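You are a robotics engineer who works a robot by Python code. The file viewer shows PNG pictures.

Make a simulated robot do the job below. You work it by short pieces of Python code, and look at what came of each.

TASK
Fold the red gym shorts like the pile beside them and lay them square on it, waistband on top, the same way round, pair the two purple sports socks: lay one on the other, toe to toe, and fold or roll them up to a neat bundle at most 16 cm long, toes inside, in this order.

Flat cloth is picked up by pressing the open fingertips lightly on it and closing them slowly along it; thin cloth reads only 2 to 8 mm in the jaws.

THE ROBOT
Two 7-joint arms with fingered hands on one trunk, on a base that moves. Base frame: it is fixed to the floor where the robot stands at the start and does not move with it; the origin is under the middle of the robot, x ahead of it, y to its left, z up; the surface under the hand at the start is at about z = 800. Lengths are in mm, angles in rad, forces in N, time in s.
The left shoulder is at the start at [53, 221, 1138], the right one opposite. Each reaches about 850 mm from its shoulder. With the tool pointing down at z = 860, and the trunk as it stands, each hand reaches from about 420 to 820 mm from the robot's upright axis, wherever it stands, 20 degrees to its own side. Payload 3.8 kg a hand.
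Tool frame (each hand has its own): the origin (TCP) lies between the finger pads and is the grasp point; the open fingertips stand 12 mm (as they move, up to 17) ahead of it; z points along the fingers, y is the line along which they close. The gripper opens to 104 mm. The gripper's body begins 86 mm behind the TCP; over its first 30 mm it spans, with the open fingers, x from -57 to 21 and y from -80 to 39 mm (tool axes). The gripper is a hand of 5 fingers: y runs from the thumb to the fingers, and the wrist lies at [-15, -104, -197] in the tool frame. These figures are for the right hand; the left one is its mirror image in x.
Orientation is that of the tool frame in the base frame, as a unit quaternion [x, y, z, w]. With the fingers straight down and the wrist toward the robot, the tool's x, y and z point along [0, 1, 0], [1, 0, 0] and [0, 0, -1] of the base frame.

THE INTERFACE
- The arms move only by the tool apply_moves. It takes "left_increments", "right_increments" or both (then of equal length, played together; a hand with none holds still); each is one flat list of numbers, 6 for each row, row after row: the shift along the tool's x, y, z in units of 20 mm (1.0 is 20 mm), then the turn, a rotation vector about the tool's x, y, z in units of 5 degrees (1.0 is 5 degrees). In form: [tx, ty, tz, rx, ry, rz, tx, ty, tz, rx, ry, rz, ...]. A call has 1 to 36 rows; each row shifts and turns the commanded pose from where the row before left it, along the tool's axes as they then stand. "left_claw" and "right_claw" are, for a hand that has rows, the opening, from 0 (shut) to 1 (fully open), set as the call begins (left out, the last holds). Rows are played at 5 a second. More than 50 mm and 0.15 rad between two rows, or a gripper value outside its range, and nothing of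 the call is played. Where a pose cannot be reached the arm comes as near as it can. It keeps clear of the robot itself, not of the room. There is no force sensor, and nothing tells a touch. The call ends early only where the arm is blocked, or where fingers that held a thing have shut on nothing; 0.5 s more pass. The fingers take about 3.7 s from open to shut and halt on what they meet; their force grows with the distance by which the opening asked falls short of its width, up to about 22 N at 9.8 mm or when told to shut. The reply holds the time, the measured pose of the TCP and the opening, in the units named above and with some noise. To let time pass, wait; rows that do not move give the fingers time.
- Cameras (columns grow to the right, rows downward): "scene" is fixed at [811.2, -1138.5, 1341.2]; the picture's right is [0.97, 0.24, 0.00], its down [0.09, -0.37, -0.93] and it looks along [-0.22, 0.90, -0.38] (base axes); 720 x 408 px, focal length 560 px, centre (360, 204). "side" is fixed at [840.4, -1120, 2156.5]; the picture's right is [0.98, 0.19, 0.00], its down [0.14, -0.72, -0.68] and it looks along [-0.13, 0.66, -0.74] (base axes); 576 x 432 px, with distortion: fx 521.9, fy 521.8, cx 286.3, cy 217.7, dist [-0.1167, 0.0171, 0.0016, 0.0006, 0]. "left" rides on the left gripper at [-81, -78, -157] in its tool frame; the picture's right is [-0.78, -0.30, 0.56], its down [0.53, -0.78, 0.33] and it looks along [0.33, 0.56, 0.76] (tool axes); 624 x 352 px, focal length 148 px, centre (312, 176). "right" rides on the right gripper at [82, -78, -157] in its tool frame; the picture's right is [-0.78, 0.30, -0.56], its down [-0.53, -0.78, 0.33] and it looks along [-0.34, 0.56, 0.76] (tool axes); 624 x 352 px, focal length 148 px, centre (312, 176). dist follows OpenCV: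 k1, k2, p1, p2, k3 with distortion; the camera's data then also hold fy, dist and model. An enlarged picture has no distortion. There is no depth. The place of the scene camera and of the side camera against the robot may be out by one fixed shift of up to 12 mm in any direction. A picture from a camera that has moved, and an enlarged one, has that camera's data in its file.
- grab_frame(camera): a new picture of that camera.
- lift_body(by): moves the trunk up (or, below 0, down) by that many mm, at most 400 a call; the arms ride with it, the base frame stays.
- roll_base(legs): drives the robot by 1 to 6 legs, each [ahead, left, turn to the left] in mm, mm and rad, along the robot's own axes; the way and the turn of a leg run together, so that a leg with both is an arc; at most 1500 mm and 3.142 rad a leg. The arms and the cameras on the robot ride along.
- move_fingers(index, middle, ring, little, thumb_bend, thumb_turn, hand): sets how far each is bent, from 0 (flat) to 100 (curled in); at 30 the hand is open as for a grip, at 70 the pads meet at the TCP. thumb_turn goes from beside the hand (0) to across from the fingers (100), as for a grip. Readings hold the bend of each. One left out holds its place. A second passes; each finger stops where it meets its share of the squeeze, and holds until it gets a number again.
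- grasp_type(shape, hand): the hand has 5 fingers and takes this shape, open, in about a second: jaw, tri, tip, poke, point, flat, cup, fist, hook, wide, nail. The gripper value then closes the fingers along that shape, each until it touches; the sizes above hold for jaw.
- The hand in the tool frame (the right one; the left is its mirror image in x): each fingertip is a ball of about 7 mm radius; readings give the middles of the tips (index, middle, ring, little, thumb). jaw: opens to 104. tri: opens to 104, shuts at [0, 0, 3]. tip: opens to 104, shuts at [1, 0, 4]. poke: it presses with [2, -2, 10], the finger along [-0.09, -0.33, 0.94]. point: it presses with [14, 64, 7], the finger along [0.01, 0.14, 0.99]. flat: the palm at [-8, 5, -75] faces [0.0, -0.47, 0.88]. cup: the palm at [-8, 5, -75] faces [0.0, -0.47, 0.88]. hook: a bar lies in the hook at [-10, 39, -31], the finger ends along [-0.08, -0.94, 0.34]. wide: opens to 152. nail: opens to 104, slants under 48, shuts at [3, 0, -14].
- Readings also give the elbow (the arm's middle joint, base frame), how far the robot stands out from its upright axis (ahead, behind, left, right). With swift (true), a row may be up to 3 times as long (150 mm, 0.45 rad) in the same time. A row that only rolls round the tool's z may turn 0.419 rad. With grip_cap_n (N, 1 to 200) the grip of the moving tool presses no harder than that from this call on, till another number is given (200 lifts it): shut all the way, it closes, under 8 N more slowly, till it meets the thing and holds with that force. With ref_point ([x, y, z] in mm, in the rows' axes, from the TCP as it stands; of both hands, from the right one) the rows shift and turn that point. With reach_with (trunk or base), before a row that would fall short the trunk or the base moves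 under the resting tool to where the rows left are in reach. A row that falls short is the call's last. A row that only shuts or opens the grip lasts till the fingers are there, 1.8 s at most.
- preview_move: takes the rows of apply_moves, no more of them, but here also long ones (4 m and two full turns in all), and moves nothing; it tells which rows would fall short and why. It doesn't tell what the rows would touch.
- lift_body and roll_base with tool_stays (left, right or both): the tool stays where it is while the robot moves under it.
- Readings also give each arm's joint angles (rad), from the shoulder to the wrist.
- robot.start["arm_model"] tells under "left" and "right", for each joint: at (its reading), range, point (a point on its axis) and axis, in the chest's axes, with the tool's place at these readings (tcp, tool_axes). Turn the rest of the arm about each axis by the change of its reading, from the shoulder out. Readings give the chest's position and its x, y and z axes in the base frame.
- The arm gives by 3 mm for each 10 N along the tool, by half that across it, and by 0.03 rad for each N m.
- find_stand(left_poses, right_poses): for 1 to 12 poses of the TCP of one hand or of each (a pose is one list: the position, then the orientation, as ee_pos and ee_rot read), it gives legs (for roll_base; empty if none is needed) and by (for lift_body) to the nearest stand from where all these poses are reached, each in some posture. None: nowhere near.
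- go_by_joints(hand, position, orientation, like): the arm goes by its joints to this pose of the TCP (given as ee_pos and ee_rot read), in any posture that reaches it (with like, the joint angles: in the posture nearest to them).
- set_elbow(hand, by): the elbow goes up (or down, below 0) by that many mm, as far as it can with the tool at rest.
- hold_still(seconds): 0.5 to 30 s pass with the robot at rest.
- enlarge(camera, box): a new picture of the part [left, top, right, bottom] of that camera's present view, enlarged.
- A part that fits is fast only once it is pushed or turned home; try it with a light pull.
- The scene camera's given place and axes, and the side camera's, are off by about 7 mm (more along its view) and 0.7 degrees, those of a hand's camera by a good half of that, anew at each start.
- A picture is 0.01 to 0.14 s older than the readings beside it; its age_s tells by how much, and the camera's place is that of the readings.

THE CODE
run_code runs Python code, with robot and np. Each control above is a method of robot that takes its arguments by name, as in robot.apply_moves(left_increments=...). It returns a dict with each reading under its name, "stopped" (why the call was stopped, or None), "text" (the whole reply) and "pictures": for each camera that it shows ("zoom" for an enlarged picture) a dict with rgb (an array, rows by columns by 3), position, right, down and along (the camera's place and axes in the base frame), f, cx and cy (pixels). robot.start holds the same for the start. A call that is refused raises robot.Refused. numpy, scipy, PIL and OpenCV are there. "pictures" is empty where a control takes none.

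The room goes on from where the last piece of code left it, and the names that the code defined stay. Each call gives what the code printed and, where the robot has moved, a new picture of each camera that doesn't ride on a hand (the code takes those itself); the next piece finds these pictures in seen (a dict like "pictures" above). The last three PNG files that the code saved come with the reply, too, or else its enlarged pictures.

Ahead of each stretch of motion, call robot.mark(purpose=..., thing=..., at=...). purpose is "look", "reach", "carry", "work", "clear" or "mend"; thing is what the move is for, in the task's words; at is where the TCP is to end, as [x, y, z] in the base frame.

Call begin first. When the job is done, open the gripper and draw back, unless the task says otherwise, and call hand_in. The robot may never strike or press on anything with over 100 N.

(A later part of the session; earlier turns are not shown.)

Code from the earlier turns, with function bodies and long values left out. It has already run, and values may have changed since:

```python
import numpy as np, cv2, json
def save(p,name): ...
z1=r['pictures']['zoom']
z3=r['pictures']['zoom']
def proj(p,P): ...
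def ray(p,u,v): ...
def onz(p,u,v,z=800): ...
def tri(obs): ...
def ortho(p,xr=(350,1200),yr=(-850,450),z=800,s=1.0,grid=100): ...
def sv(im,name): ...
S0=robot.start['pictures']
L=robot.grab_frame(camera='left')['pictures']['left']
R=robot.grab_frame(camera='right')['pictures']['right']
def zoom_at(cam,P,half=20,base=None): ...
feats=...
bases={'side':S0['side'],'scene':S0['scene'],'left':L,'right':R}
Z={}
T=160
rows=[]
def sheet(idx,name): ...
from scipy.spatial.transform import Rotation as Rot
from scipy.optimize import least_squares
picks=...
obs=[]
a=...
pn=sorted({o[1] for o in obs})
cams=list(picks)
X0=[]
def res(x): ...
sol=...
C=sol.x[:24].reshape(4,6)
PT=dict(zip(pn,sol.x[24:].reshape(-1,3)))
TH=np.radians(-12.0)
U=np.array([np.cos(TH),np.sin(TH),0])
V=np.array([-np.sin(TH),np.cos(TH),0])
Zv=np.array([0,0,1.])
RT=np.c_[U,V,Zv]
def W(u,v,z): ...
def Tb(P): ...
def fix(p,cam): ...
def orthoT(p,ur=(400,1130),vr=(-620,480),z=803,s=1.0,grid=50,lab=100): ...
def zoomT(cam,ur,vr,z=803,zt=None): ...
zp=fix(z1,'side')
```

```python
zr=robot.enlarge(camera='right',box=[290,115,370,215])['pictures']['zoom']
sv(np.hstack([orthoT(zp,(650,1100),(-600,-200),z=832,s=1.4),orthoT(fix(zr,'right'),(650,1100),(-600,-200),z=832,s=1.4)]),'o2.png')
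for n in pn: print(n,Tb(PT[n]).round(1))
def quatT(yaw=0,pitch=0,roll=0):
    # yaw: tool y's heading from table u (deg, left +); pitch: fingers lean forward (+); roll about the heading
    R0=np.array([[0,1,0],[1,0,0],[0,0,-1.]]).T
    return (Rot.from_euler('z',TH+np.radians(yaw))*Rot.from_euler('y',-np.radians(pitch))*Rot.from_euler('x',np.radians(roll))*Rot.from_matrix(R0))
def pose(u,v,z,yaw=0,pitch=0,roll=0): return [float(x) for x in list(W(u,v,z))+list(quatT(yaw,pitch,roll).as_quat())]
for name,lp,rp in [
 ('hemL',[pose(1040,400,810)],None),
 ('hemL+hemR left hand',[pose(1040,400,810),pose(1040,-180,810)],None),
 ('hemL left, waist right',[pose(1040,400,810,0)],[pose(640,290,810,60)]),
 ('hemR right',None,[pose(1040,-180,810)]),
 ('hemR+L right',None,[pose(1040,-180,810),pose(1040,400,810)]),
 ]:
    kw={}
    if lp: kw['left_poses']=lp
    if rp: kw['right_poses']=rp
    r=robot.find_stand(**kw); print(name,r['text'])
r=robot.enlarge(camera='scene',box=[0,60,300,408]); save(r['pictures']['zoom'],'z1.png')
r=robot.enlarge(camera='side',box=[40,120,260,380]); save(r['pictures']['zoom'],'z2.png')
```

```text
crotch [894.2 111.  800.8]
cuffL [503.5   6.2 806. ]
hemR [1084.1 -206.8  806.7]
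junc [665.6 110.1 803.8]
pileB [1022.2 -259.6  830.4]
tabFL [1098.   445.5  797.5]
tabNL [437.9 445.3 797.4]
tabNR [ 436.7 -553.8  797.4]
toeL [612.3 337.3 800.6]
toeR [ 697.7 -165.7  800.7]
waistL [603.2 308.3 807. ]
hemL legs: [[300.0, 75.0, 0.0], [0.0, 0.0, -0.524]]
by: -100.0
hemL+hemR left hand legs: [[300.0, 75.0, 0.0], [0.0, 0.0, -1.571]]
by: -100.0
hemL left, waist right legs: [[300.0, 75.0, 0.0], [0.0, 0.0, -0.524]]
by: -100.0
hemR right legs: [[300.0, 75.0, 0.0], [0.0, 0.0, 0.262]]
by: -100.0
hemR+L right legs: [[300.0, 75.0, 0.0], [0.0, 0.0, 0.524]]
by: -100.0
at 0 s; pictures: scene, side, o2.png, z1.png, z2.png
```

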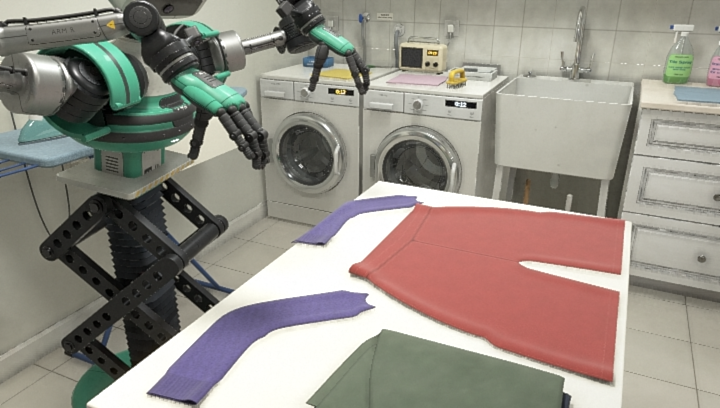

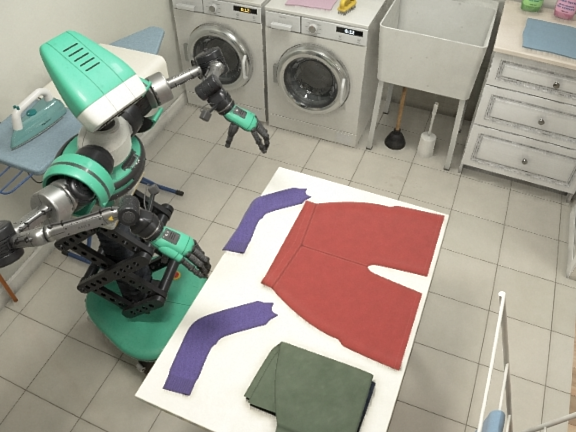

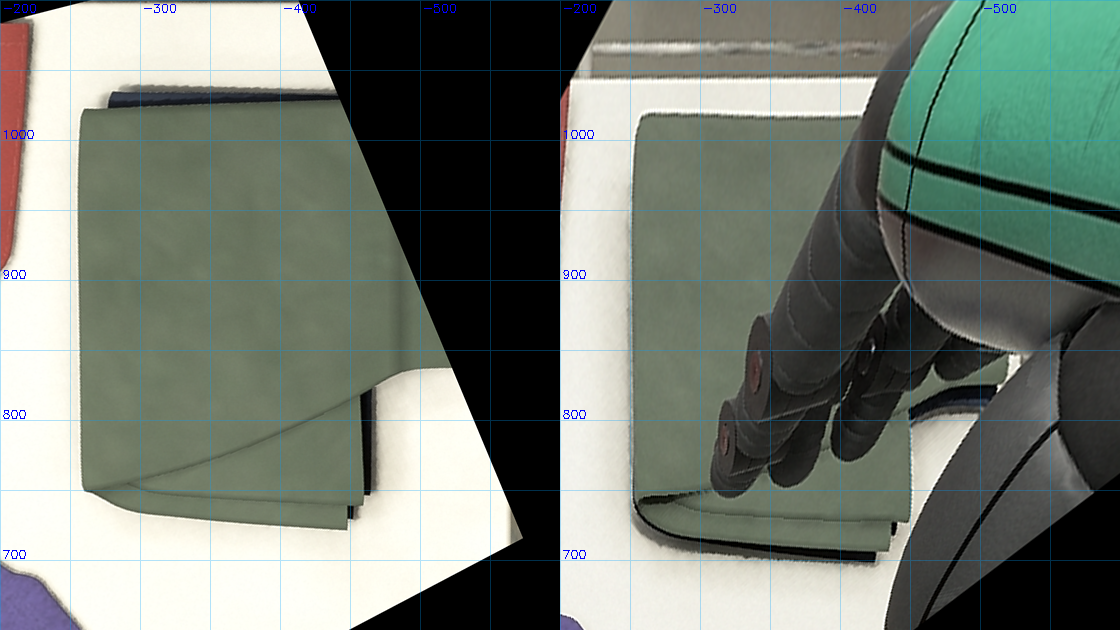

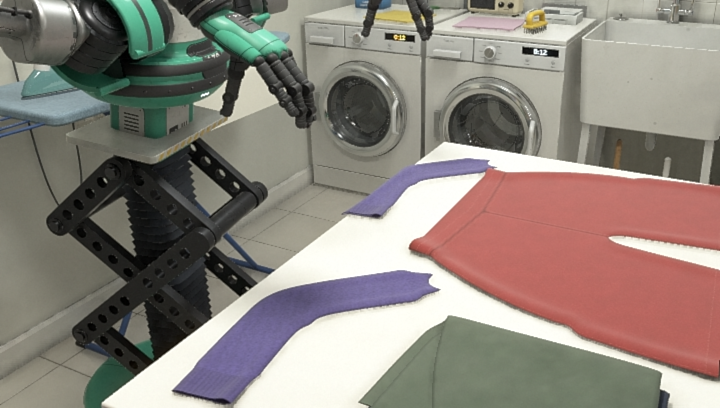

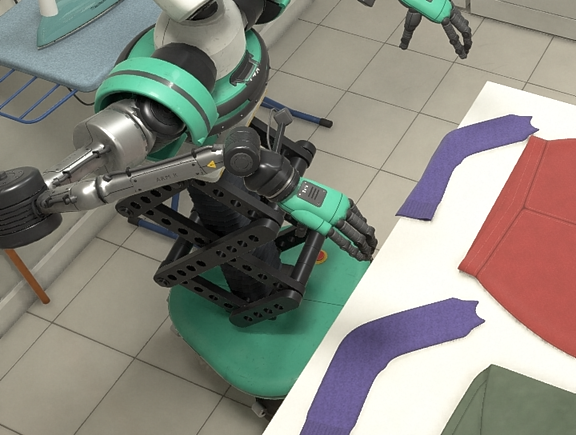

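```python
zl=robot.enlarge(camera='left',box=[340,160,624,352])['pictures']['zoom']
zr2=robot.enlarge(camera='right',box=[0,150,350,352])['pictures']['zoom']
sv(cv2.resize(np.vstack([zl['rgb'],zr2['rgb']]),None,fx=1.6,fy=1.6,interpolation=cv2.INTER_CUBIC),'h.png')
sv(np.hstack([orthoT(fix(L,'left'),(-500,1500),(-1200,1300),z=0,s=0.28,grid=200,lab=200),orthoT(fix(R,'right'),(-500,1500),(-1200,1300),z=0,s=0.28,grid=200,lab=200)]),'o1.png')
sv(orthoT(fix(S0['side'],'side'),(-900,2200),(-900,2200),z=0,s=0.3,grid=200,lab=200),'o2.png')
```

```text
at 0 s; pictures: h.png, o1.png, o2.png
```

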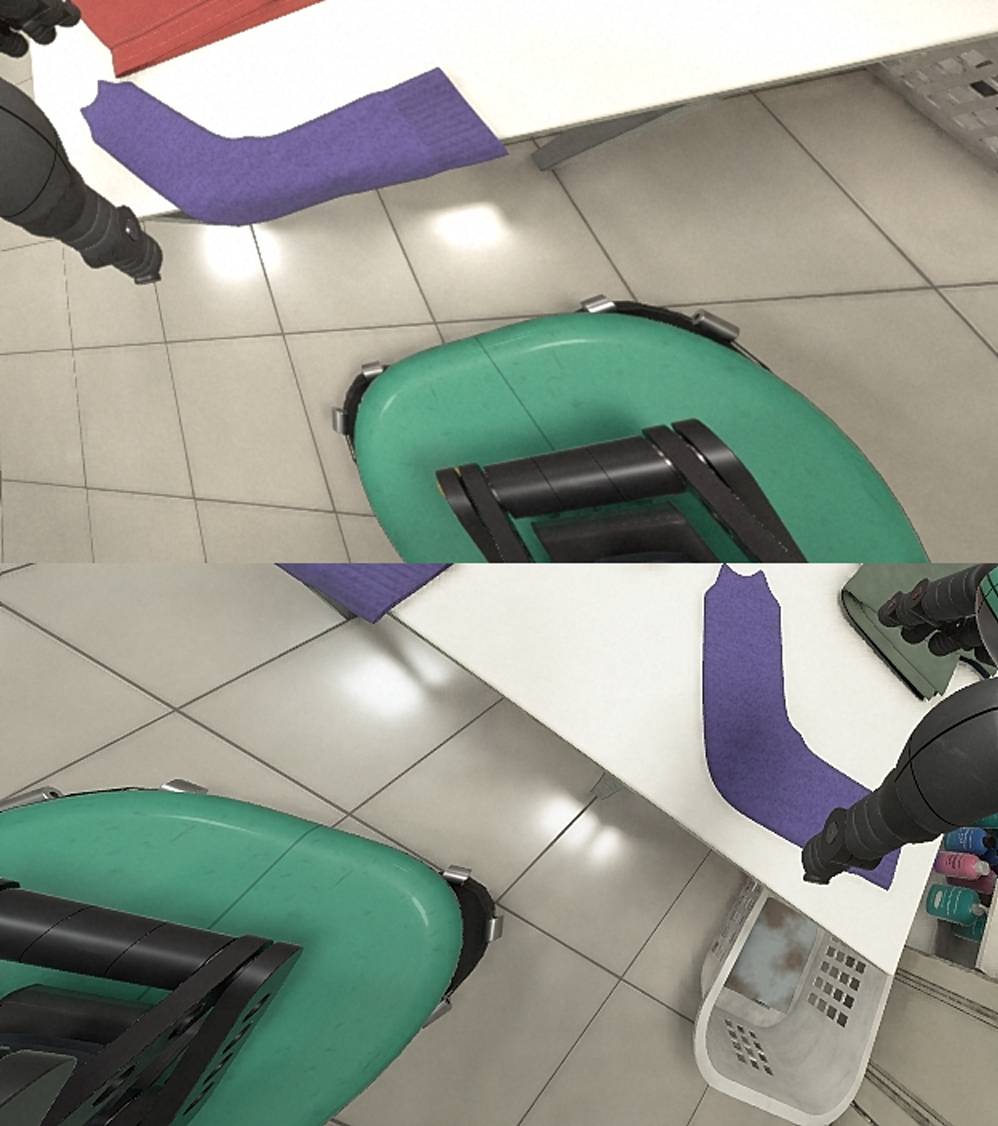

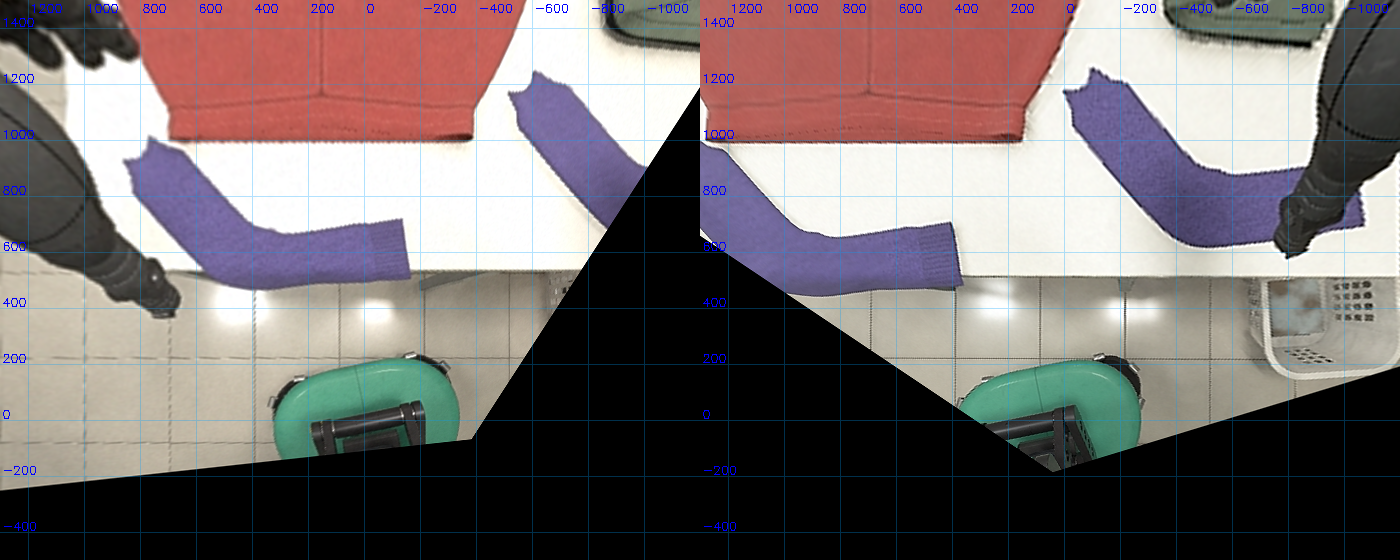

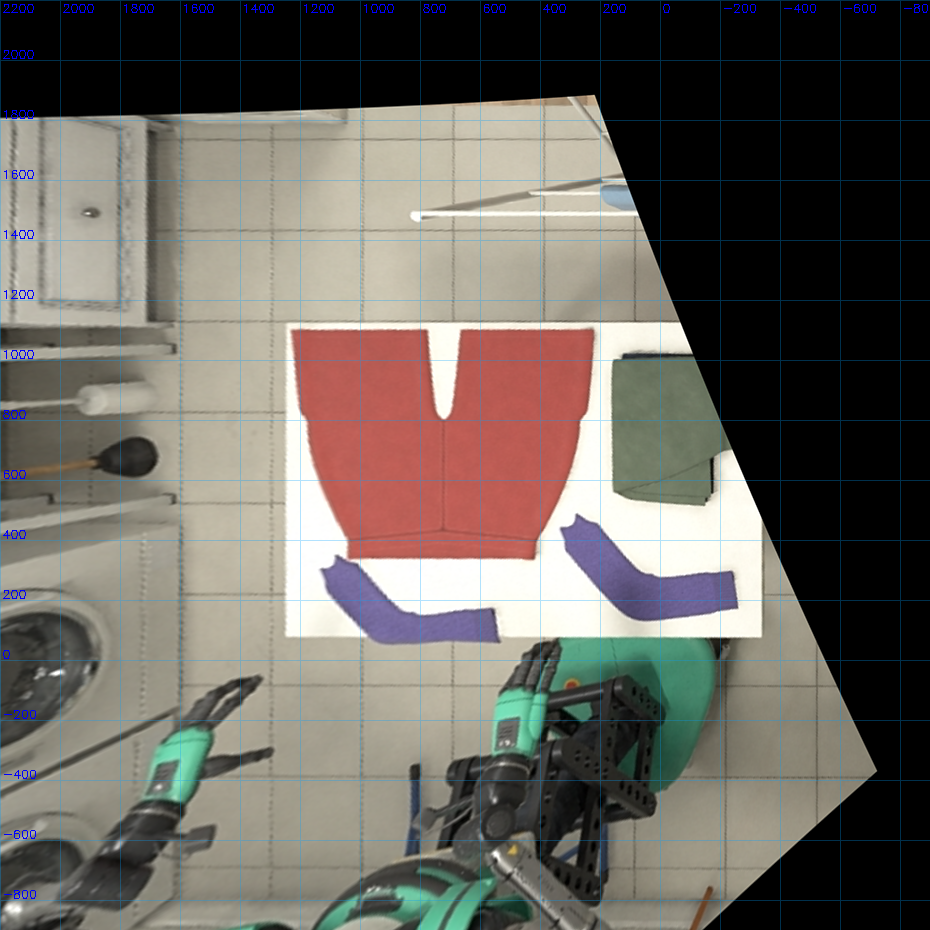

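```python
fl=fix(zl,'left'); fr=fix(zr2,'right'); sc=fix(S0['scene'],'scene'); sd=fix(S0['side'],'side')
print('bar right end',tri([(fl,700/1.6,440/1.6),(fr,280/1.6,(965-563)/1.6),(sc,172,264)]))
print('bar left end',tri([(fl,447/1.6,485/1.6),(sc,220,224)]))
print('leg foot',Tb(onz(fl,543/1.6,163/1.6,0)),Tb(onz(fr,600/1.6,(793-563)/1.6,0)))
for zz in (850,900,950): print('platform',zz,onz(sc,193,161,zz),onz(sc,128,195,zz),onz(sc,58,174,zz))
print('wheel',tri([(fl,597/1.6,303/1.6),(fr,457/1.6,(874-563)/1.6)]),tri([(fl,716/1.6,325/1.6),(fr,495/1.6,(927-563)/1.6)]))
print('base front seam',tri([(fl,475/1.6,336/1.6),(fr,318/1.6,(826-563)/1.6)]))
for zz in (0,250,350): print('basket',zz,[Tb(onz(fr,a/1.6,(b-563)/1.6,zz)).round() for a,b in [(745,880),(700,1000),(700,1075),(830,1122)]])
for uu in (1000,1100,1200,1300,1400):
    r=robot.find_stand(left_poses=[pose(uu,100,810)]); print(uu,r['text'].replace('\n',' '))
for name,lp,rp in [
 ('pile',[pose(1000,-270,850)],[pose(1000,-500,850)]),
 ('pile',None,[pose(1000,-500,850)]),
 ('pile',[pose(1000,-500,850)],None),
 ]:
    kw={}
    if lp: kw['left_poses']=lp
    if rp: kw['right_poses']=rp
    r=robot.find_stand(**kw); print(name,r['text'].replace('\n',' '))
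```

```text
bar right end (array([ 189.164, -135.907,  710.968]), [np.float64(61.075236688239755), np.float64(45.367477849199226), np.float64(51.640825579682016)])
bar left end (array([199.687,  65.188, 745.776]), [np.float64(35.33575358021393), np.float64(35.33575358021401)])
leg foot [ 475.726 -208.803    0.   ] [ 466.879 -218.55     0.   ]
platform 850 [  0.045 241.183 850.   ] [-18.367 -39.335 850.   ] [-291.422   52.741  850.   ]
platform 900 [ 82.962 100.772 900.   ] [  66.426 -151.16   900.   ] [-178.802  -68.466  900.   ]
platform 950 [165.879 -39.64  950.   ] [ 151.22  -262.984  950.   ] [ -66.182 -189.674  950.   ]
wheel (array([ 215.1  , -183.823,  152.982]), [np.float64(2.756117402843953), np.float64(2.756117402843993)]) (array([ 158.139, -282.915,  149.735]), [np.float64(0.16474481260371351), np.float64(0.1647448126037232)])
base front seam (array([232.174,  -5.707, 238.363]), [np.float64(2.0251897576262206), np.float64(2.0251897576262015)])
basket 0 [array([ 494., -645.,    0.]), array([ 253., -706.,    0.]), array([ 150., -796.,    0.]), array([  189., -1167.,     0.])]
basket 250 [array([ 474., -556.,  250.]), array([ 282., -604.,  250.]), array([ 200., -676.,  250.]), array([ 231., -971.,  250.])]
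basket 350 [array([ 466., -520.,  350.]), array([ 293., -563.,  350.]), array([ 220., -628.,  350.]), array([ 247., -893.,  350.])]
1000 legs: [[300.0, 75.0, 0.0], [0.0, 0.0, -0.524]] by: -100.0
1100 legs: [[300.0, 75.0, 0.0], [0.0, 0.0, -1.047]] by: -100.0
1200 legs: [[900.0, 450.0, 0.0], [0.0, 0.0, -1.571]] by: -100.0
1300 legs: [[900.0, 450.0, 0.0], [0.0, 0.0, -1.571]] by: -100.0
1400 legs: [[900.0, 450.0, 0.0], [0.0, 0.0, -1.571]] by: -100.0
pile legs: None by: None
pile legs: [[75.0, -300.0, 0.0], [0.0, 0.0, 0.262]] by: -200.0
pile legs: [[75.0, -300.0, 0.0], [0.0, 0.0, -1.571]] by: -100.0
at 0 s; pictures: scene, side
```

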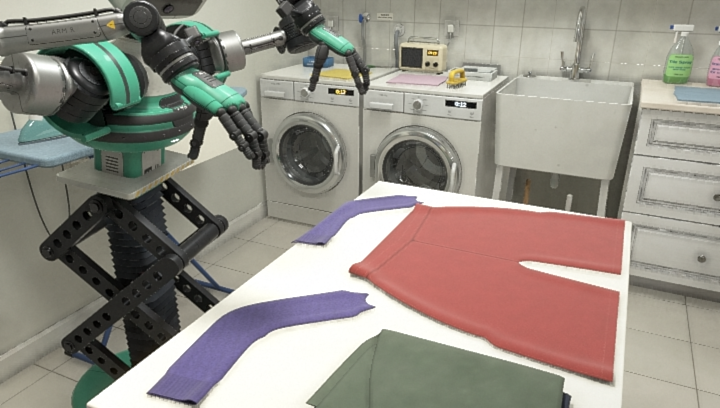

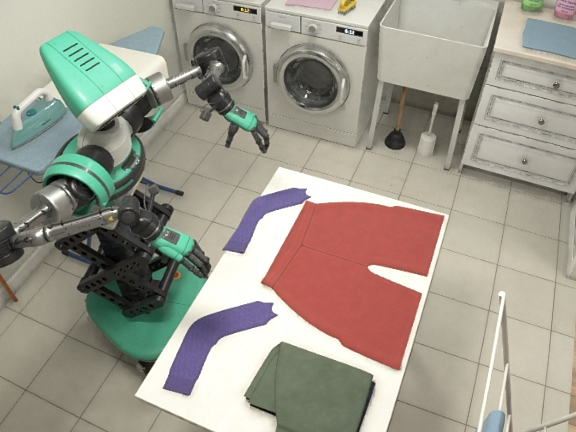

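```python
from scipy.spatial.transform import Slerp
print('bar right',tri([(fl,700/1.6,440/1.6),(fr,280/1.6,(965-563)/1.6)]), tri([(fl,598/1.6,470/1.6),(fr,140/1.6,(935-563)/1.6)]))
AM=robot.start['arm_model']
class Arm:
    def __init__(s,h):
        m=AM[h]; s.q0=np.array(m['at']); s.rng=np.array(m['range']); s.p=np.array(m['point']); s.a=np.array(m['axis']); s.a/=np.linalg.norm(s.a,axis=1)[:,None]
        s.t=np.array(m['tcp']); s.R=Rot.from_matrix(np.array(m['tool_axes']).T).as_matrix()
    def fk(s,q):
        Rm=np.eye(3); t=np.zeros(3); P=[];A=[]
        for i in range(7):
            P.append(Rm@s.p[i]+t); A.append(Rm@s.a[i])
            Ri=cv2.Rodrigues(s.a[i]*(q[i]-s.q0[i]))[0]; t=t+Rm@(s.p[i]-Ri@s.p[i]); Rm=Rm@Ri
        return Rm@s.t+t,Rm@s.R,np.array(P),np.array(A)
    def ik(s,p,Rt,q,it=60,marg=0.03):
        q=np.array(q,float); lo=s.rng[:,0]+marg; hi=s.rng[:,1]-marg; mid=s.rng.mean(1); half=(hi-lo)/2
        for k in range(it):
            t,Rm,P,A=s.fk(q); e=np.r_[(p-t)/200,cv2.Rodrigues(Rt@Rm.T)[0].ravel()]
            if np.linalg.norm(e)<1e-3 and k>3: break
            J=np.r_[np.cross(A,t-P).T/200,A.T]
            Ji=J.T@np.linalg.inv(J@J.T+0.002*np.eye(6)); dq=Ji@e+(np.eye(7)-Ji@J)@(-0.1*((q-mid)/half)**5)*(k<it-15)
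            n=np.abs(dq).max(); q=np.clip(q+dq*min(1,0.3/n),lo,hi)
        t,Rm,P,A=s.fk(q)
        return q,np.linalg.norm(p-t),np.linalg.norm(cv2.Rodrigues(Rt@Rm.T)[0]),P
ARM={h:Arm(h) for h in('left','right')}
for h in ARM:
    A_=ARM[h]; ds=[]
    for e in (0.035,0.2,0.4,0.6,0.8,1.0):
        q=A_.q0.copy(); q[3]=e; P=A_.fk(q)[2]; ds.append(round(np.linalg.norm(P[5]-P[1])))
    print(h,ds)
CH_R=np.array(robot.start['chest axes']).T; CH_P=np.array([15.9,-2.3,1143.3])
def chest(st):
    u,v,hd,dz=st; Rz=Rot.from_euler('z',TH+np.radians(hd)).as_matrix()
    return W(u,v,0)+Rz@CH_P+[0,0,dz],Rz@CH_R
def test(st,h,poses,q=None):
    cp,cR=chest(st); A_=ARM[h]; q=A_.q0 if q is None else q; out=[]
    for ps in poses:
        p=W(*ps[:3]); Rt=(ps[3] if isinstance(ps[3],Rot) else quatT(*ps[3:])).as_matrix()
        q,ep,er,P=A_.ik(cR.T@(p-cp),cR.T@Rt,q)
        mg=np.minimum(q-A_.rng[:,0],A_.rng[:,1]-q)
        Pw=Tb(P@cR.T+cp)
        out.append((q,ep,er,Pw)); print(h,[x for x in ps if not isinstance(x,Rot)],'err %.0f %.2f'%(ep,er),'q',q.round(2),'marg %.2f j%d'%(mg.min(),mg.argmin()+1),'sw %.0f'%np.linalg.norm(P[5]-P[1]),'elb',Pw[3].round(),'wr',Pw[5].round())
    return out
st=(250,110,-22,-60)
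test(st,'left',[(1035,400,815,0),(1030,300,980,0),(1030,110,1050,-10),(1030,-180,830,-25,25)]);
test(st,'right',[(655,290,815,0),(655,290,815,30),(660,110,960,0),(660,-70,830,0)]);
st=(250,110,-55,-60)
test(st,'left',[(1030,110,1050,-10),(1030,-180,830,-25,0)]);
test(st,'right',[(660,110,960,0),(660,-70,830,0)]);
```

```text
bar right (array([ 134.684, -125.285,  431.484]), [np.float64(1.3540020855736281), np.float64(1.354002085573618)]) (array([141.754, -27.446, 467.494]), [np.float64(1.9924502646103648), np.float64(1.9924502646103155)])
left [621, 623, 619, 610, 594, 573]
right [621, 623, 619, 610, 594, 573]
left [1035, 400, 815, 0] err 0 0.00 q [ 1.51  1.16 -1.47  1.06  1.31 -0.84  0.38] marg 1.03 j4 sw 565 elb [ 609.  477. 1051.] wr [ 931.  415. 1012.]
left [1030, 300, 980, 0] err 0 0.00 q [ 1.81  1.03 -1.39  1.16  1.19 -1.25  0.52] marg 0.75 j6 sw 552 elb [ 633.  444. 1098.] wr [ 926.  315. 1177.]
left [1030, 110, 1050, -10] err 0 0.00 q [ 1.93  0.54 -1.37  0.83  1.19 -1.34  0.48] marg 0.66 j6 sw 592 elb [ 670.  313. 1138.] wr [ 930.  143. 1247.]
left [1030, -180, 830, -25, 25] err 19 0.01 q [ 1.65 -0.12 -2.33  0.36  1.28 -0.37  1.13] marg 0.24 j3 sw 621 elb [ 626.  132. 1038.] wr [868. -76. 957.]
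right [655, 290, 815, 0] err 431 1.00 q [-1.12  2.54  1.38  2.17  0.97 -1.62  2.23] marg 0.03 j2 sw 345 elb [ 393. -342. 1147.] wr [ 556.  -60. 1103.]
right [655, 290, 815, 30] err 383 0.80 q [-1.12  2.54  1.35  2.11  0.86 -1.18  1.62] marg 0.03 j2 sw 359 elb [ 393. -343. 1146.] wr [ 572.  -70. 1098.]
right [660, 110, 960, 0] err 179 0.43 q [-1.02  2.54  1.52  2.07  1.27 -1.37  1.59] marg 0.03 j2 sw 370 elb [ 384. -338. 1176.] wr [ 566.  -64. 1187.]
right [660, -70, 830, 0] err 0 0.00 q [-1.1   2.53  1.11  2.17  0.94 -1.    1.43] marg 0.03 j2 sw 343 elb [ 391. -345. 1145.] wr [ 556.  -85. 1027.]
left [1030, 110, 1050, -10] err 0 0.00 q [ 1.86  1.57 -1.21  1.47  1.13 -1.54  0.57] marg 0.47 j6 sw 501 elb [ 714.  338. 1092.] wr [ 930.  143. 1247.]
left [1030, -180, 830, -25, 0] err 0 0.00 q [ 1.57  0.9  -1.46  0.98  1.08 -0.99  0.74] marg 0.94 j4 sw 576 elb [ 749.  144. 1050.] wr [ 942. -122. 1027.]
right [660, 110, 960, 0] err 351 0.79 q [-0.78  2.54  1.53  2.12  1.33 -1.01  1.58] marg 0.03 j2 sw 357 elb [ 101. -314. 1230.] wr [ 394. -166. 1250.]
right [660, -70, 830, 0] err 268 0.53 q [-1.12  2.54  1.31  1.98  1.01 -0.91  1.2 ] marg 0.03 j2 sw 391 elb [ 124. -348. 1145.] wr [ 437. -259. 1094.]
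at 0 s; pictures: none, as the robot has not moved
```

```python
def ony(p,u,v,y):
    d=ray(p,u,v); return p['position']+d*(y-p['position'][1])/d[1]
zs=fix(robot.enlarge(camera='scene',box=[20,130,260,380])['pictures']['zoom'],'scene'); 
im=zs['rgb'].copy()
for y,col in((-125,(255,0,0)),(125,(0,255,0))):
    for x in range(-200,251,50):
        for z in range(400,951,50):
            u,v=proj(zs,[x,y,z]); cv2.circle(im,(int(u),int(v)),2 if (x%100==0 and z%100==0) else 1,col,-1)
    for z in range(400,951,100):
        u,v=proj(zs,[200,y,z]); cv2.putText(im,'x200 z%d'%z,(int(u)+3,int(v)),0,0.3,col,1)
sv(cv2.resize(im,None,fx=2,fy=2,interpolation=cv2.INTER_CUBIC),'a.png')
QN=np.array([1.6,1.0,-1.4,1.5,1.3,-1.1,0.6])
st=(250,110,-22,-60)
test(st,'right',[(655,290,815,0),(655,290,815,30),(660,110,960,0),(660,-70,830,0)],QN);
st=(250,110,-55,-60)
test(st,'right',[(660,110,960,0),(660,-70,830,0)],QN);
```

```text
right [655, 290, 815, 0] err 75 0.12 q [ 1.41 -0.37 -1.61  1.39  0.63 -1.57  1.47] marg 0.03 j2 sw 515 elb [498. -87. 996.] wr [588. 230. 996.]
right [655, 290, 815, 30] err 0 0.00 q [ 1.44 -0.34 -1.59  1.49  0.77 -1.24  0.99] marg 0.06 j2 sw 497 elb [ 501.  -97. 1004.] wr [ 572.  225. 1012.]
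right [660, 110, 960, 0] err 0 0.00 q [ 1.65  0.05 -1.29  1.91  0.94 -1.74  1.32] marg 0.27 j6 sw 407 elb [ 494. -215. 1065.] wr [ 556.   95. 1157.]
right [660, -70, 830, 0] err 0 0.00 q [ 1.42  0.7  -1.43  2.17  0.77 -1.34  1.11] marg 0.34 j4 sw 343 elb [ 372. -358. 1008.] wr [ 556.  -85. 1027.]
right [660, 110, 960, 0] err 38 0.07 q [ 2.12 -0.37 -1.51  1.53  1.35 -1.17  1.15] marg 0.03 j2 sw 489 elb [ 346. -184. 1180.] wr [ 561.   65. 1169.]
right [660, -70, 830, 0] err 0 0.00 q [ 1.86 -0.05 -1.82  1.67  1.13 -0.87  1.  ] marg 0.35 j2 sw 460 elb [ 300. -275. 1110.] wr [ 556.  -85. 1027.]
at 0 s; pictures: a.png
```

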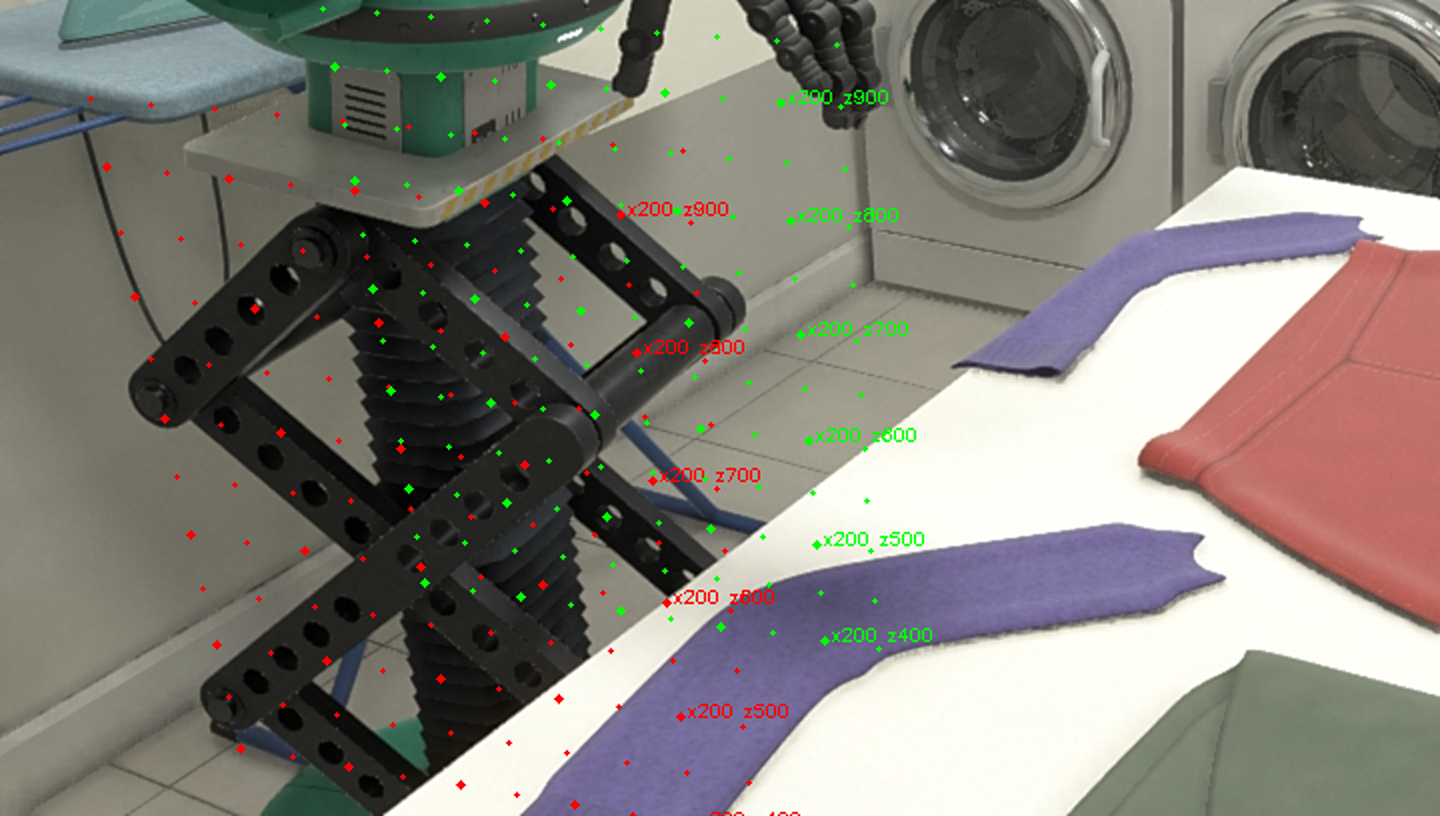

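```python
STATE={'r':robot.start}
def upd(r):
    STATE['r']=r
    if r.get('stopped'): print('STOPPED:',r['stopped'])
    return r
def meas(h,r=None):
    r=r or STATE['r']; return np.array(r[h+'_ee_pos'],float),Rot.from_quat(r[h+'_ee_rot'])
def ypr(Rr):
    R0=Rot.from_matrix(np.array([[0,1,0],[1,0,0],[0,0,-1.]]).T)
    e=(Rot.from_euler('z',-TH)*Rr*R0.inv()).as_euler('ZYX',degrees=True); return np.array([e[0],-e[1],e[2]])
def stand(r=None):
    r=r or STATE['r']; x,y,h=r['robot x, y, heading']; t=Tb([x,y,0]); return np.array([t[0],t[1],np.degrees(h-TH)])
def show(r=None):
    r=r or STATE['r']
    print('t',r['time_s'],'stand',stand(r).round(1),'trunk',r['trunk travel left (down, up)'],'chest',r['chest position'])
    for h in('left','right'):
        p,Rr=meas(h,r); print(h,Tb(p).round(1),'ypr',ypr(Rr).round(1),'w',r[h+'_gripper_width'],'q',np.round(r[h+'_joint angles'],2),'elb',Tb(r[h+'_elbow']).round())
def leg_to(u,v,hd,frm=None):
    s=stand() if frm is None else frm; th=np.radians(hd-s[2]); a=np.radians(s[2]); d=np.array([u-s[0],v-s[1]])
    d=np.array([[np.cos(a),np.sin(a)],[-np.sin(a),np.cos(a)]])@d
    if abs(th)>1e-4:
        Vm=np.array([[np.sin(th),-(1-np.cos(th))],[1-np.cos(th),np.sin(th)]])/th; d=np.linalg.solve(Vm,d)
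    return [float(d[0]),float(d[1]),float(th)]
BP=np.array([(236,-150),(232,-195),(168,-302),(80,-322),(-100,-270),(-322,-90),(-322,90),(-100,270),(80,322),(168,302),(232,195),(236,150)],np.float32)
def legclear(u,v,hd):
    a=np.radians(hd); M=np.array([[np.cos(a),np.sin(a)],[-np.sin(a),np.cos(a)]])
    return [round(-cv2.pointPolygonTest(BP,tuple(map(float,M@(np.array(l)-[u,v]))),True)-rad) for l,rad in[((482,405),20),((482,-213),20),((470,-545),0),((380,-570),0),((285,-600),0),((210,-680),0)]]
print(legclear(232,110,-20),legclear(232,40,-41))
st=(232,110,-20,-50)
test(st,'left',[(1030,400,815,0)]); test(st,'right',[(655,290,815,30),(655,290,815,40)],QN)
lg=leg_to(232,105,-20); print(lg)
robot.mark(purpose='reach',thing='red gym shorts',at=[float(x) for x in W(1030,400,815)])
r=upd(robot.roll_base(legs=[lg])); show(); print(r['text'])
L1=robot.grab_frame(camera='left')['pictures']['left']; R1=robot.grab_frame(camera='right')['pictures']['right']
sv(cv2.resize(np.vstack([L1['rgb'],R1['rgb']]),None,fx=1.6,fy=1.6,interpolation=cv2.INTER_CUBIC),'h.png')
```

```text
[32, 96, 363, 351, 369, 455] [129, 99, 344, 327, 326, 385]
left [1030, 400, 815, 0] err 0 0.00 q [ 1.51  1.03 -1.45  0.9   1.34 -0.82  0.3 ] marg 0.87 j4 sw 584 elb [ 602.  458. 1053.] wr [ 925.  415. 1012.]
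right [655, 290, 815, 30] err 0 0.00 q [ 1.5  -0.32 -1.64  1.44  0.83 -1.16  1.01] marg 0.08 j2 sw 507 elb [ 494.  -95. 1027.] wr [ 572.  225. 1012.]
right [655, 290, 815, 40] err 0 0.00 q [ 1.49 -0.29 -1.62  1.43  0.9  -1.07  0.8 ] marg 0.11 j2 sw 507 elb [ 494. -105. 1024.] wr [ 585.  211. 1012.]
[229.0369869530059, 121.04754203840186, -0.5555053606381855]
t 2.3 stand [239.3 101.  -19.9] trunk [-216.0, 240.0] chest [264.5, 43.2, 1143.1]
left [ 709.5   22.9 1105.2] ypr [-20.6   0.    0.3] w 103.7 q [ 1.94  0.76 -1.28  2.05  1.29 -1.69  1.22] elb [ 634.  384. 1195.]
right [ 506.1 -385.8 1077.8] ypr [-20.6  -0.   -0.3] w 103.7 q [ 0.86  1.94 -0.39  2.2   1.69 -1.11  0.52] elb [  75. -369. 1227.]
time_s: 2.3
left_ee_pos: [698.8, -125.1, 1105.2]
left_ee_rot: [0.877, 0.48, 0.002, -0.001]
left_gripper_width: 103.7
left_shape: jaw
left_bend: [30.0, 30.0, 30.0, 30.0, 30.0, 97.0]
left_fingertips: [[-6.3, 57.7, 2.7], [10.6, 59.2, 3.5], [28.2, 60.1, 0.2], [43.0, 57.6, -19.0], [0.1, -59.4, 1.9]]
left_joint angles: [1.939, 0.761, -1.283, 2.053, 1.29, -1.693, 1.22]
left_elbow: [700.1, 244.0, 1194.9]
right_ee_pos: [414.8, -482.6, 1077.8]
right_ee_rot: [0.877, 0.48, -0.002, 0.001]
right_gripper_width: 103.7
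right_shape: jaw
right_bend: [30.0, 30.0, 30.0, 30.0, 30.0, 97.0]
right_fingertips: [[5.8, 57.2, 3.2], [-10.6, 59.7, 3.9], [-28.2, 59.6, -0.4], [-43.1, 56.6, -19.2], [0.0, -58.7, 1.8]]
right_joint angles: [0.86, 1.937, -0.387, 2.199, 1.693, -1.108, 0.52]
right_elbow: [-3.0, -376.9, 1227.0]
trunk travel left (down, up): [-216.0, 240.0]
robot x, y, heading: [255.1, 49.0, -0.557]
stands out: [550.0, 350.0, 470.0, 570.0]
chest position: [264.5, 43.2, 1143.1]
chest axes: [[0.837, -0.5255, -0.1527], [0.5317, 0.847, -0.0003], [0.1295, -0.0809, 0.9883]]
at 2 s; pictures: scene, side, h.png
```

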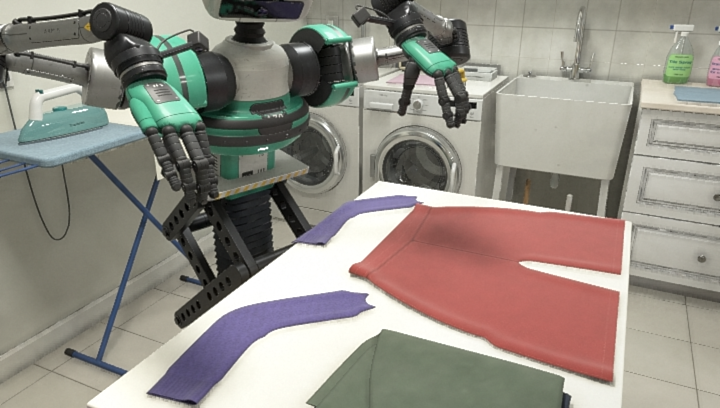

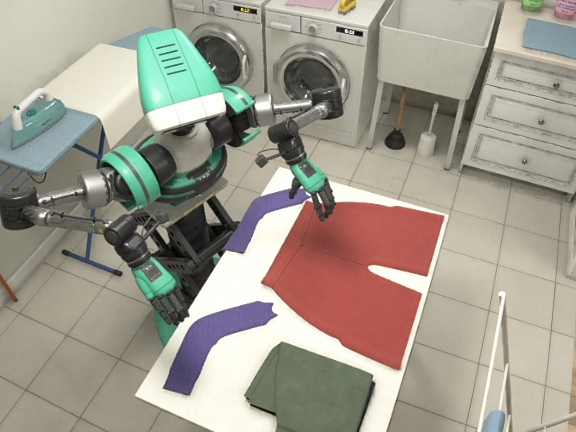

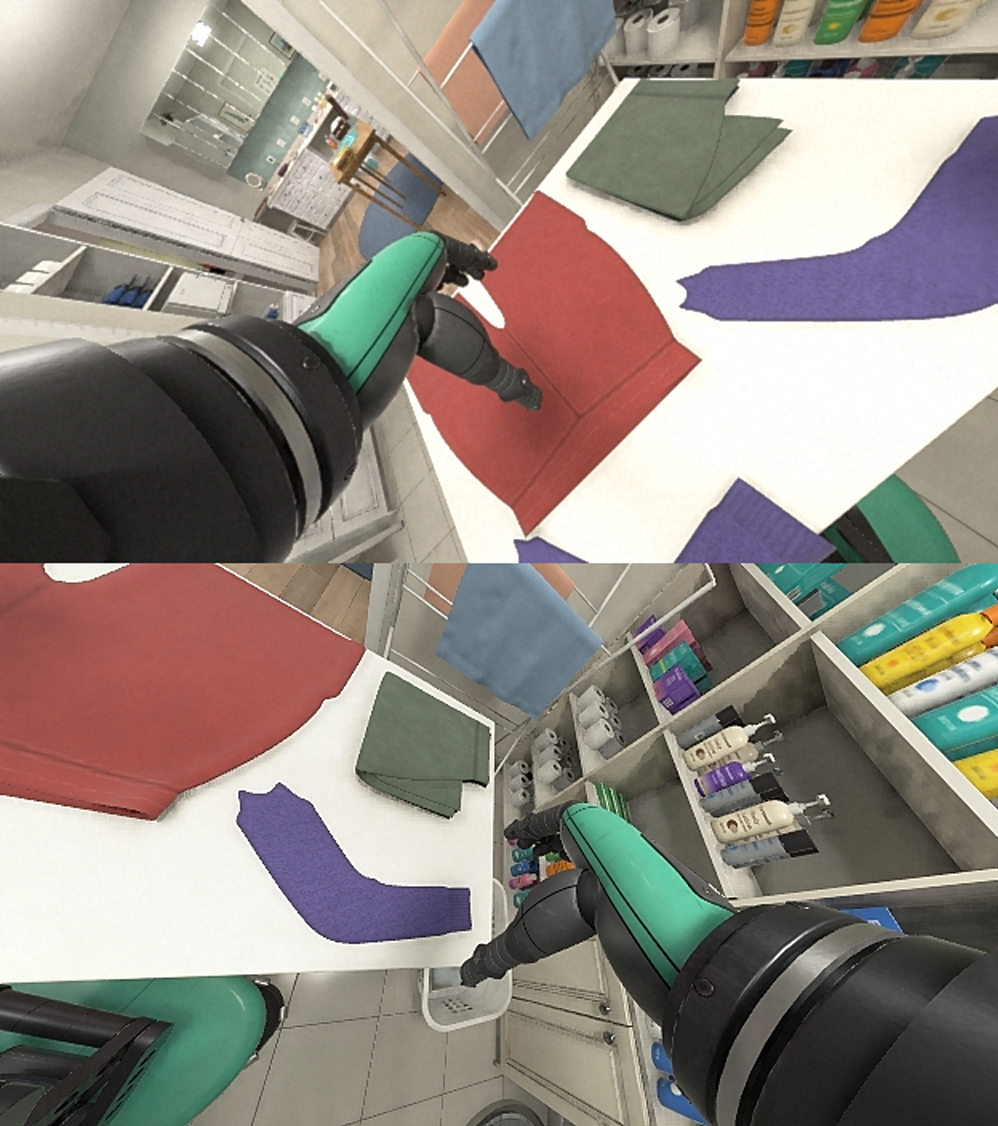

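```python
pl=zoomT('left',(700,1050),(-560,-230),800,835); pr=zoomT('right',(700,1050),(-560,-230),800,835)
sv(np.hstack([orthoT(pl,(650,1100),(-600,-200),z=830,s=1.5),orthoT(pr,(650,1100),(-600,-200),z=830,s=1.5)]),'o1.png')
sv(cv2.resize(np.vstack([pl['rgb'],pr['rgb']]),None,fx=1.6,fy=1.6,interpolation=cv2.INTER_CUBIC),'h.png')
sv(np.hstack([orthoT(fix(L1,'left'),s=0.65),orthoT(fix(R1,'right'),s=0.65)]),'o2.png')
for cam,p in(('left',fix(L1,'left')),('right',fix(R1,'right'))):
    pass
print('basket',[Tb(tri([(fix(R,'right'),a/1.6,(b-563)/1.6),(fix(R1,'right'),c/1.6,(d-563)/1.6)])[0]).round() for a,b,c,d in[(402,1085,425,1022),(480,1122,507,1012)]])
```

```text
basket [array([ 261., -571.,  425.]), array([ 262., -857.,  415.])]
at 2 s; pictures: o1.png, h.png, o2.png
```

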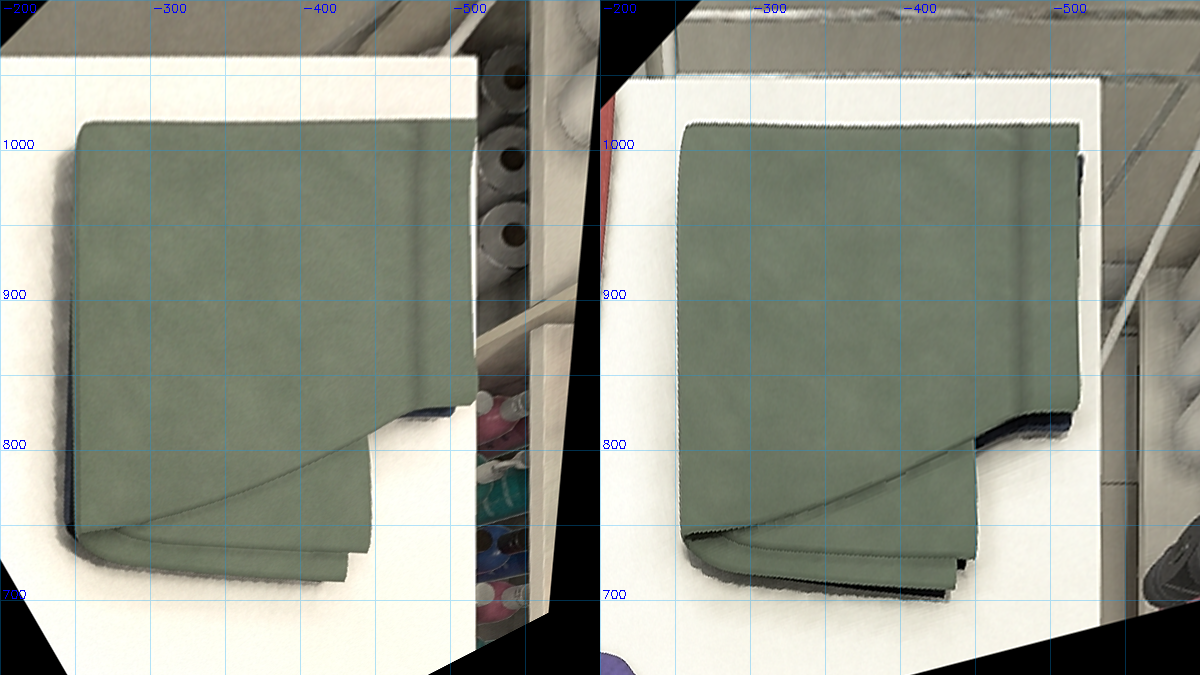

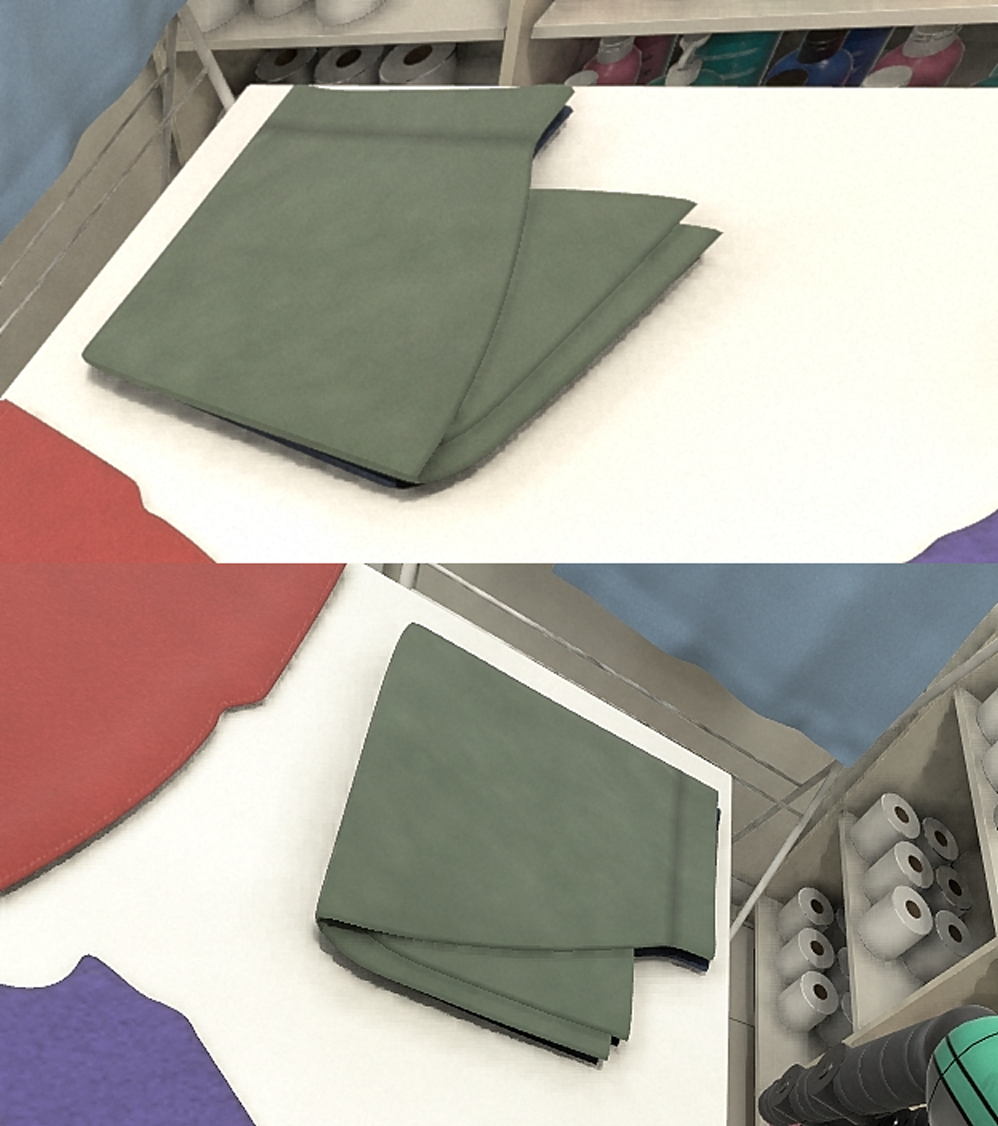

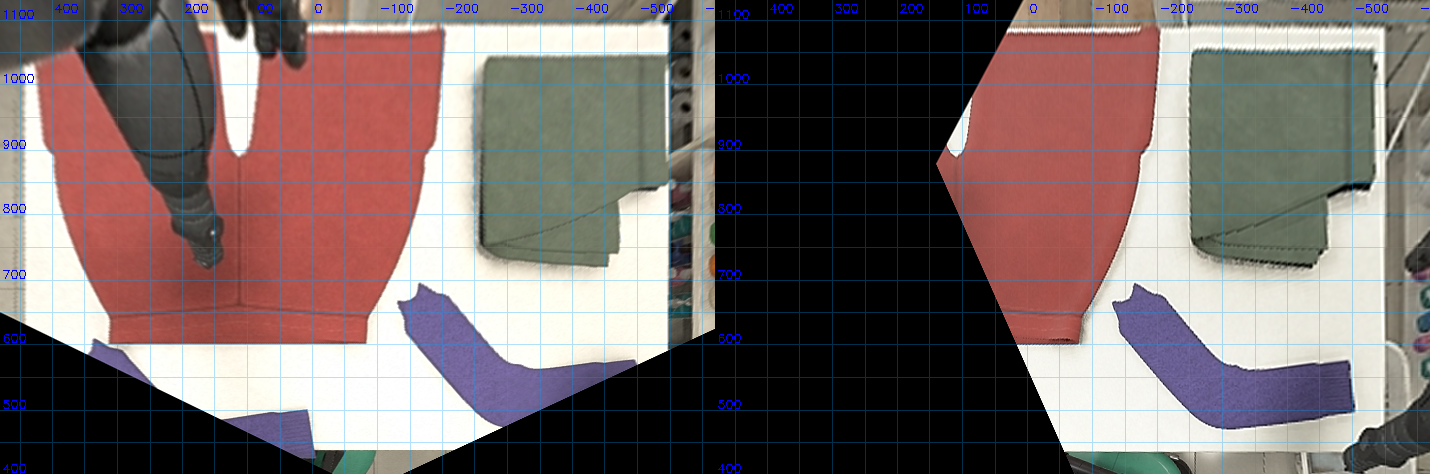

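```python
from scipy.interpolate import CubicSpline, PchipInterpolator
CMD={h:meas(h) for h in('left','right')}
def resync():
    for h in CMD: CMD[h]=meas(h)
def topose(w):
    return W(*w[:3]),(w[3] if isinstance(w[3],Rot) else quatT(*w[3:]))
def dense(h,wps,start=None,m=200):
    P=[start or CMD[h]]+[topose(w) for w in wps]; n=len(P)-1
    ts=np.linspace(0,n,m*n+1); pos=np.array([Tb(p[0]) for p in P]); 
    pp=(PchipInterpolator(np.arange(n+1),pos)(ts))@RT.T
    rr=Slerp(np.arange(n+1),Rot.concatenate([p[1] for p in P]))(ts)
    return pp,rr
def plan(paths,step=40,rstep=0.11,n=None,ease=True,starts=None):
    D={h:dense(h,w,(starts or {}).get(h)) for h,w in paths.items()}
    cost=0
    for pp,rr in D.values():
        cost=np.maximum(cost,np.maximum(np.linalg.norm(np.diff(pp,axis=0),axis=1)/step,(rr[:-1].inv()*rr[1:]).magnitude()/rstep))
    S=np.r_[0,np.cumsum(cost+1e-9)]
    if n is None: n=max(1,int(np.ceil(S[-1]))+(2 if ease and S[-1]>2 else 0))
    w=np.ones(n)
    if ease and n>4: w[0]=w[-1]=0.35; w[1]=w[-2]=0.75
    idx=np.minimum(np.searchsorted(S,np.r_[0,np.cumsum(w)]/w.sum()*S[-1]-1e-9),len(S)-1); idx[-1]=len(S)-1
    out={}
    for h,(pp,rr) in D.items():
        rows=[]
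        for i,j in zip(idx[:-1],idx[1:]):
            rows.append(np.r_[rr[int(i)].inv().apply(pp[j]-pp[i])/20,(rr[int(i)].inv()*rr[int(j)]).as_rotvec()/np.radians(5)])
        out[h]=(np.array(rows),(pp[-1],rr[len(pp)-1]))
    return out
def flat(a): return [float(x) for x in np.ravel(a)]
def prev(paths,**kw):
    pl=plan(paths,**kw); n=len(next(iter(pl.values()))[0])
    r=robot.preview_move(**{h+'_increments':flat(v[0]) for h,v in pl.items()}); print(n,'rows:',r['text'][:1500]); return r
def go(paths,claw=None,hold=0,extra=None,quiet=False,**kw):
    pl=plan(paths,**kw); rows={h:np.vstack([v[0],np.zeros((hold,6))]) for h,v in pl.items()}; n=len(next(iter(rows.values())))
    for i in range(0,n,36):
        a={h+'_increments':flat(v[i:i+36]) for h,v in rows.items()}
        if i==0:
            for h,c in (claw or {}).items(): a[h+'_claw']=float(c)
        a.update(extra or {})
        r=upd(robot.apply_moves(**a))
        if r.get('stopped'): break
    for h,v in pl.items():
        CMD[h]=v[1]; p,Rr=meas(h)
        if not quiet: print(h,'n',n,'at',Tb(p).round(1),'err',Tb(p-v[1][0]).round(1),'rot err',np.degrees((Rr*v[1][1].inv()).as_rotvec()@RT).round(1),'w',r[h+'_gripper_width'],'bend',r[h+'_bend'],'trunk',r['trunk travel left (down, up)'][1])
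    return r
def mark(purpose,thing,u,v,z): robot.mark(purpose=purpose,thing=thing,at=flat(W(u,v,z)))
P1={'left':[(880,220,1030,-10),(1000,370,950,0),(1030,400,900,0)],'right':[(600,-130,1020,0),(645,170,960,25),(655,288,900,35)]}
r=prev(P1); print(r.keys())
```

```text
21 rows: every row is in reach
left fingertips at the last pose, as now bent (base frame): [[1145.0, 160.0, 898.0], [1149.0, 176.0, 897.0], [1154.0, 193.0, 900.0], [1154.0, 208.0, 919.0], [1032.0, 190.0, 898.0]]
right fingertips at the last pose, as now bent (base frame): [[750.0, 174.0, 896.0], [757.0, 159.0, 895.0], [764.0, 143.0, 900.0], [768.0, 129.0, 919.0], [644.0, 123.0, 897.0]]
dict_keys(['stopped', 'text', 'every row is in reach', 'left fingertips at the last pose, as now bent (base frame)', 'right fingertips at the last pose, as now bent (base frame)', 'pictures'])
at 2 s; pictures: scene, side
```

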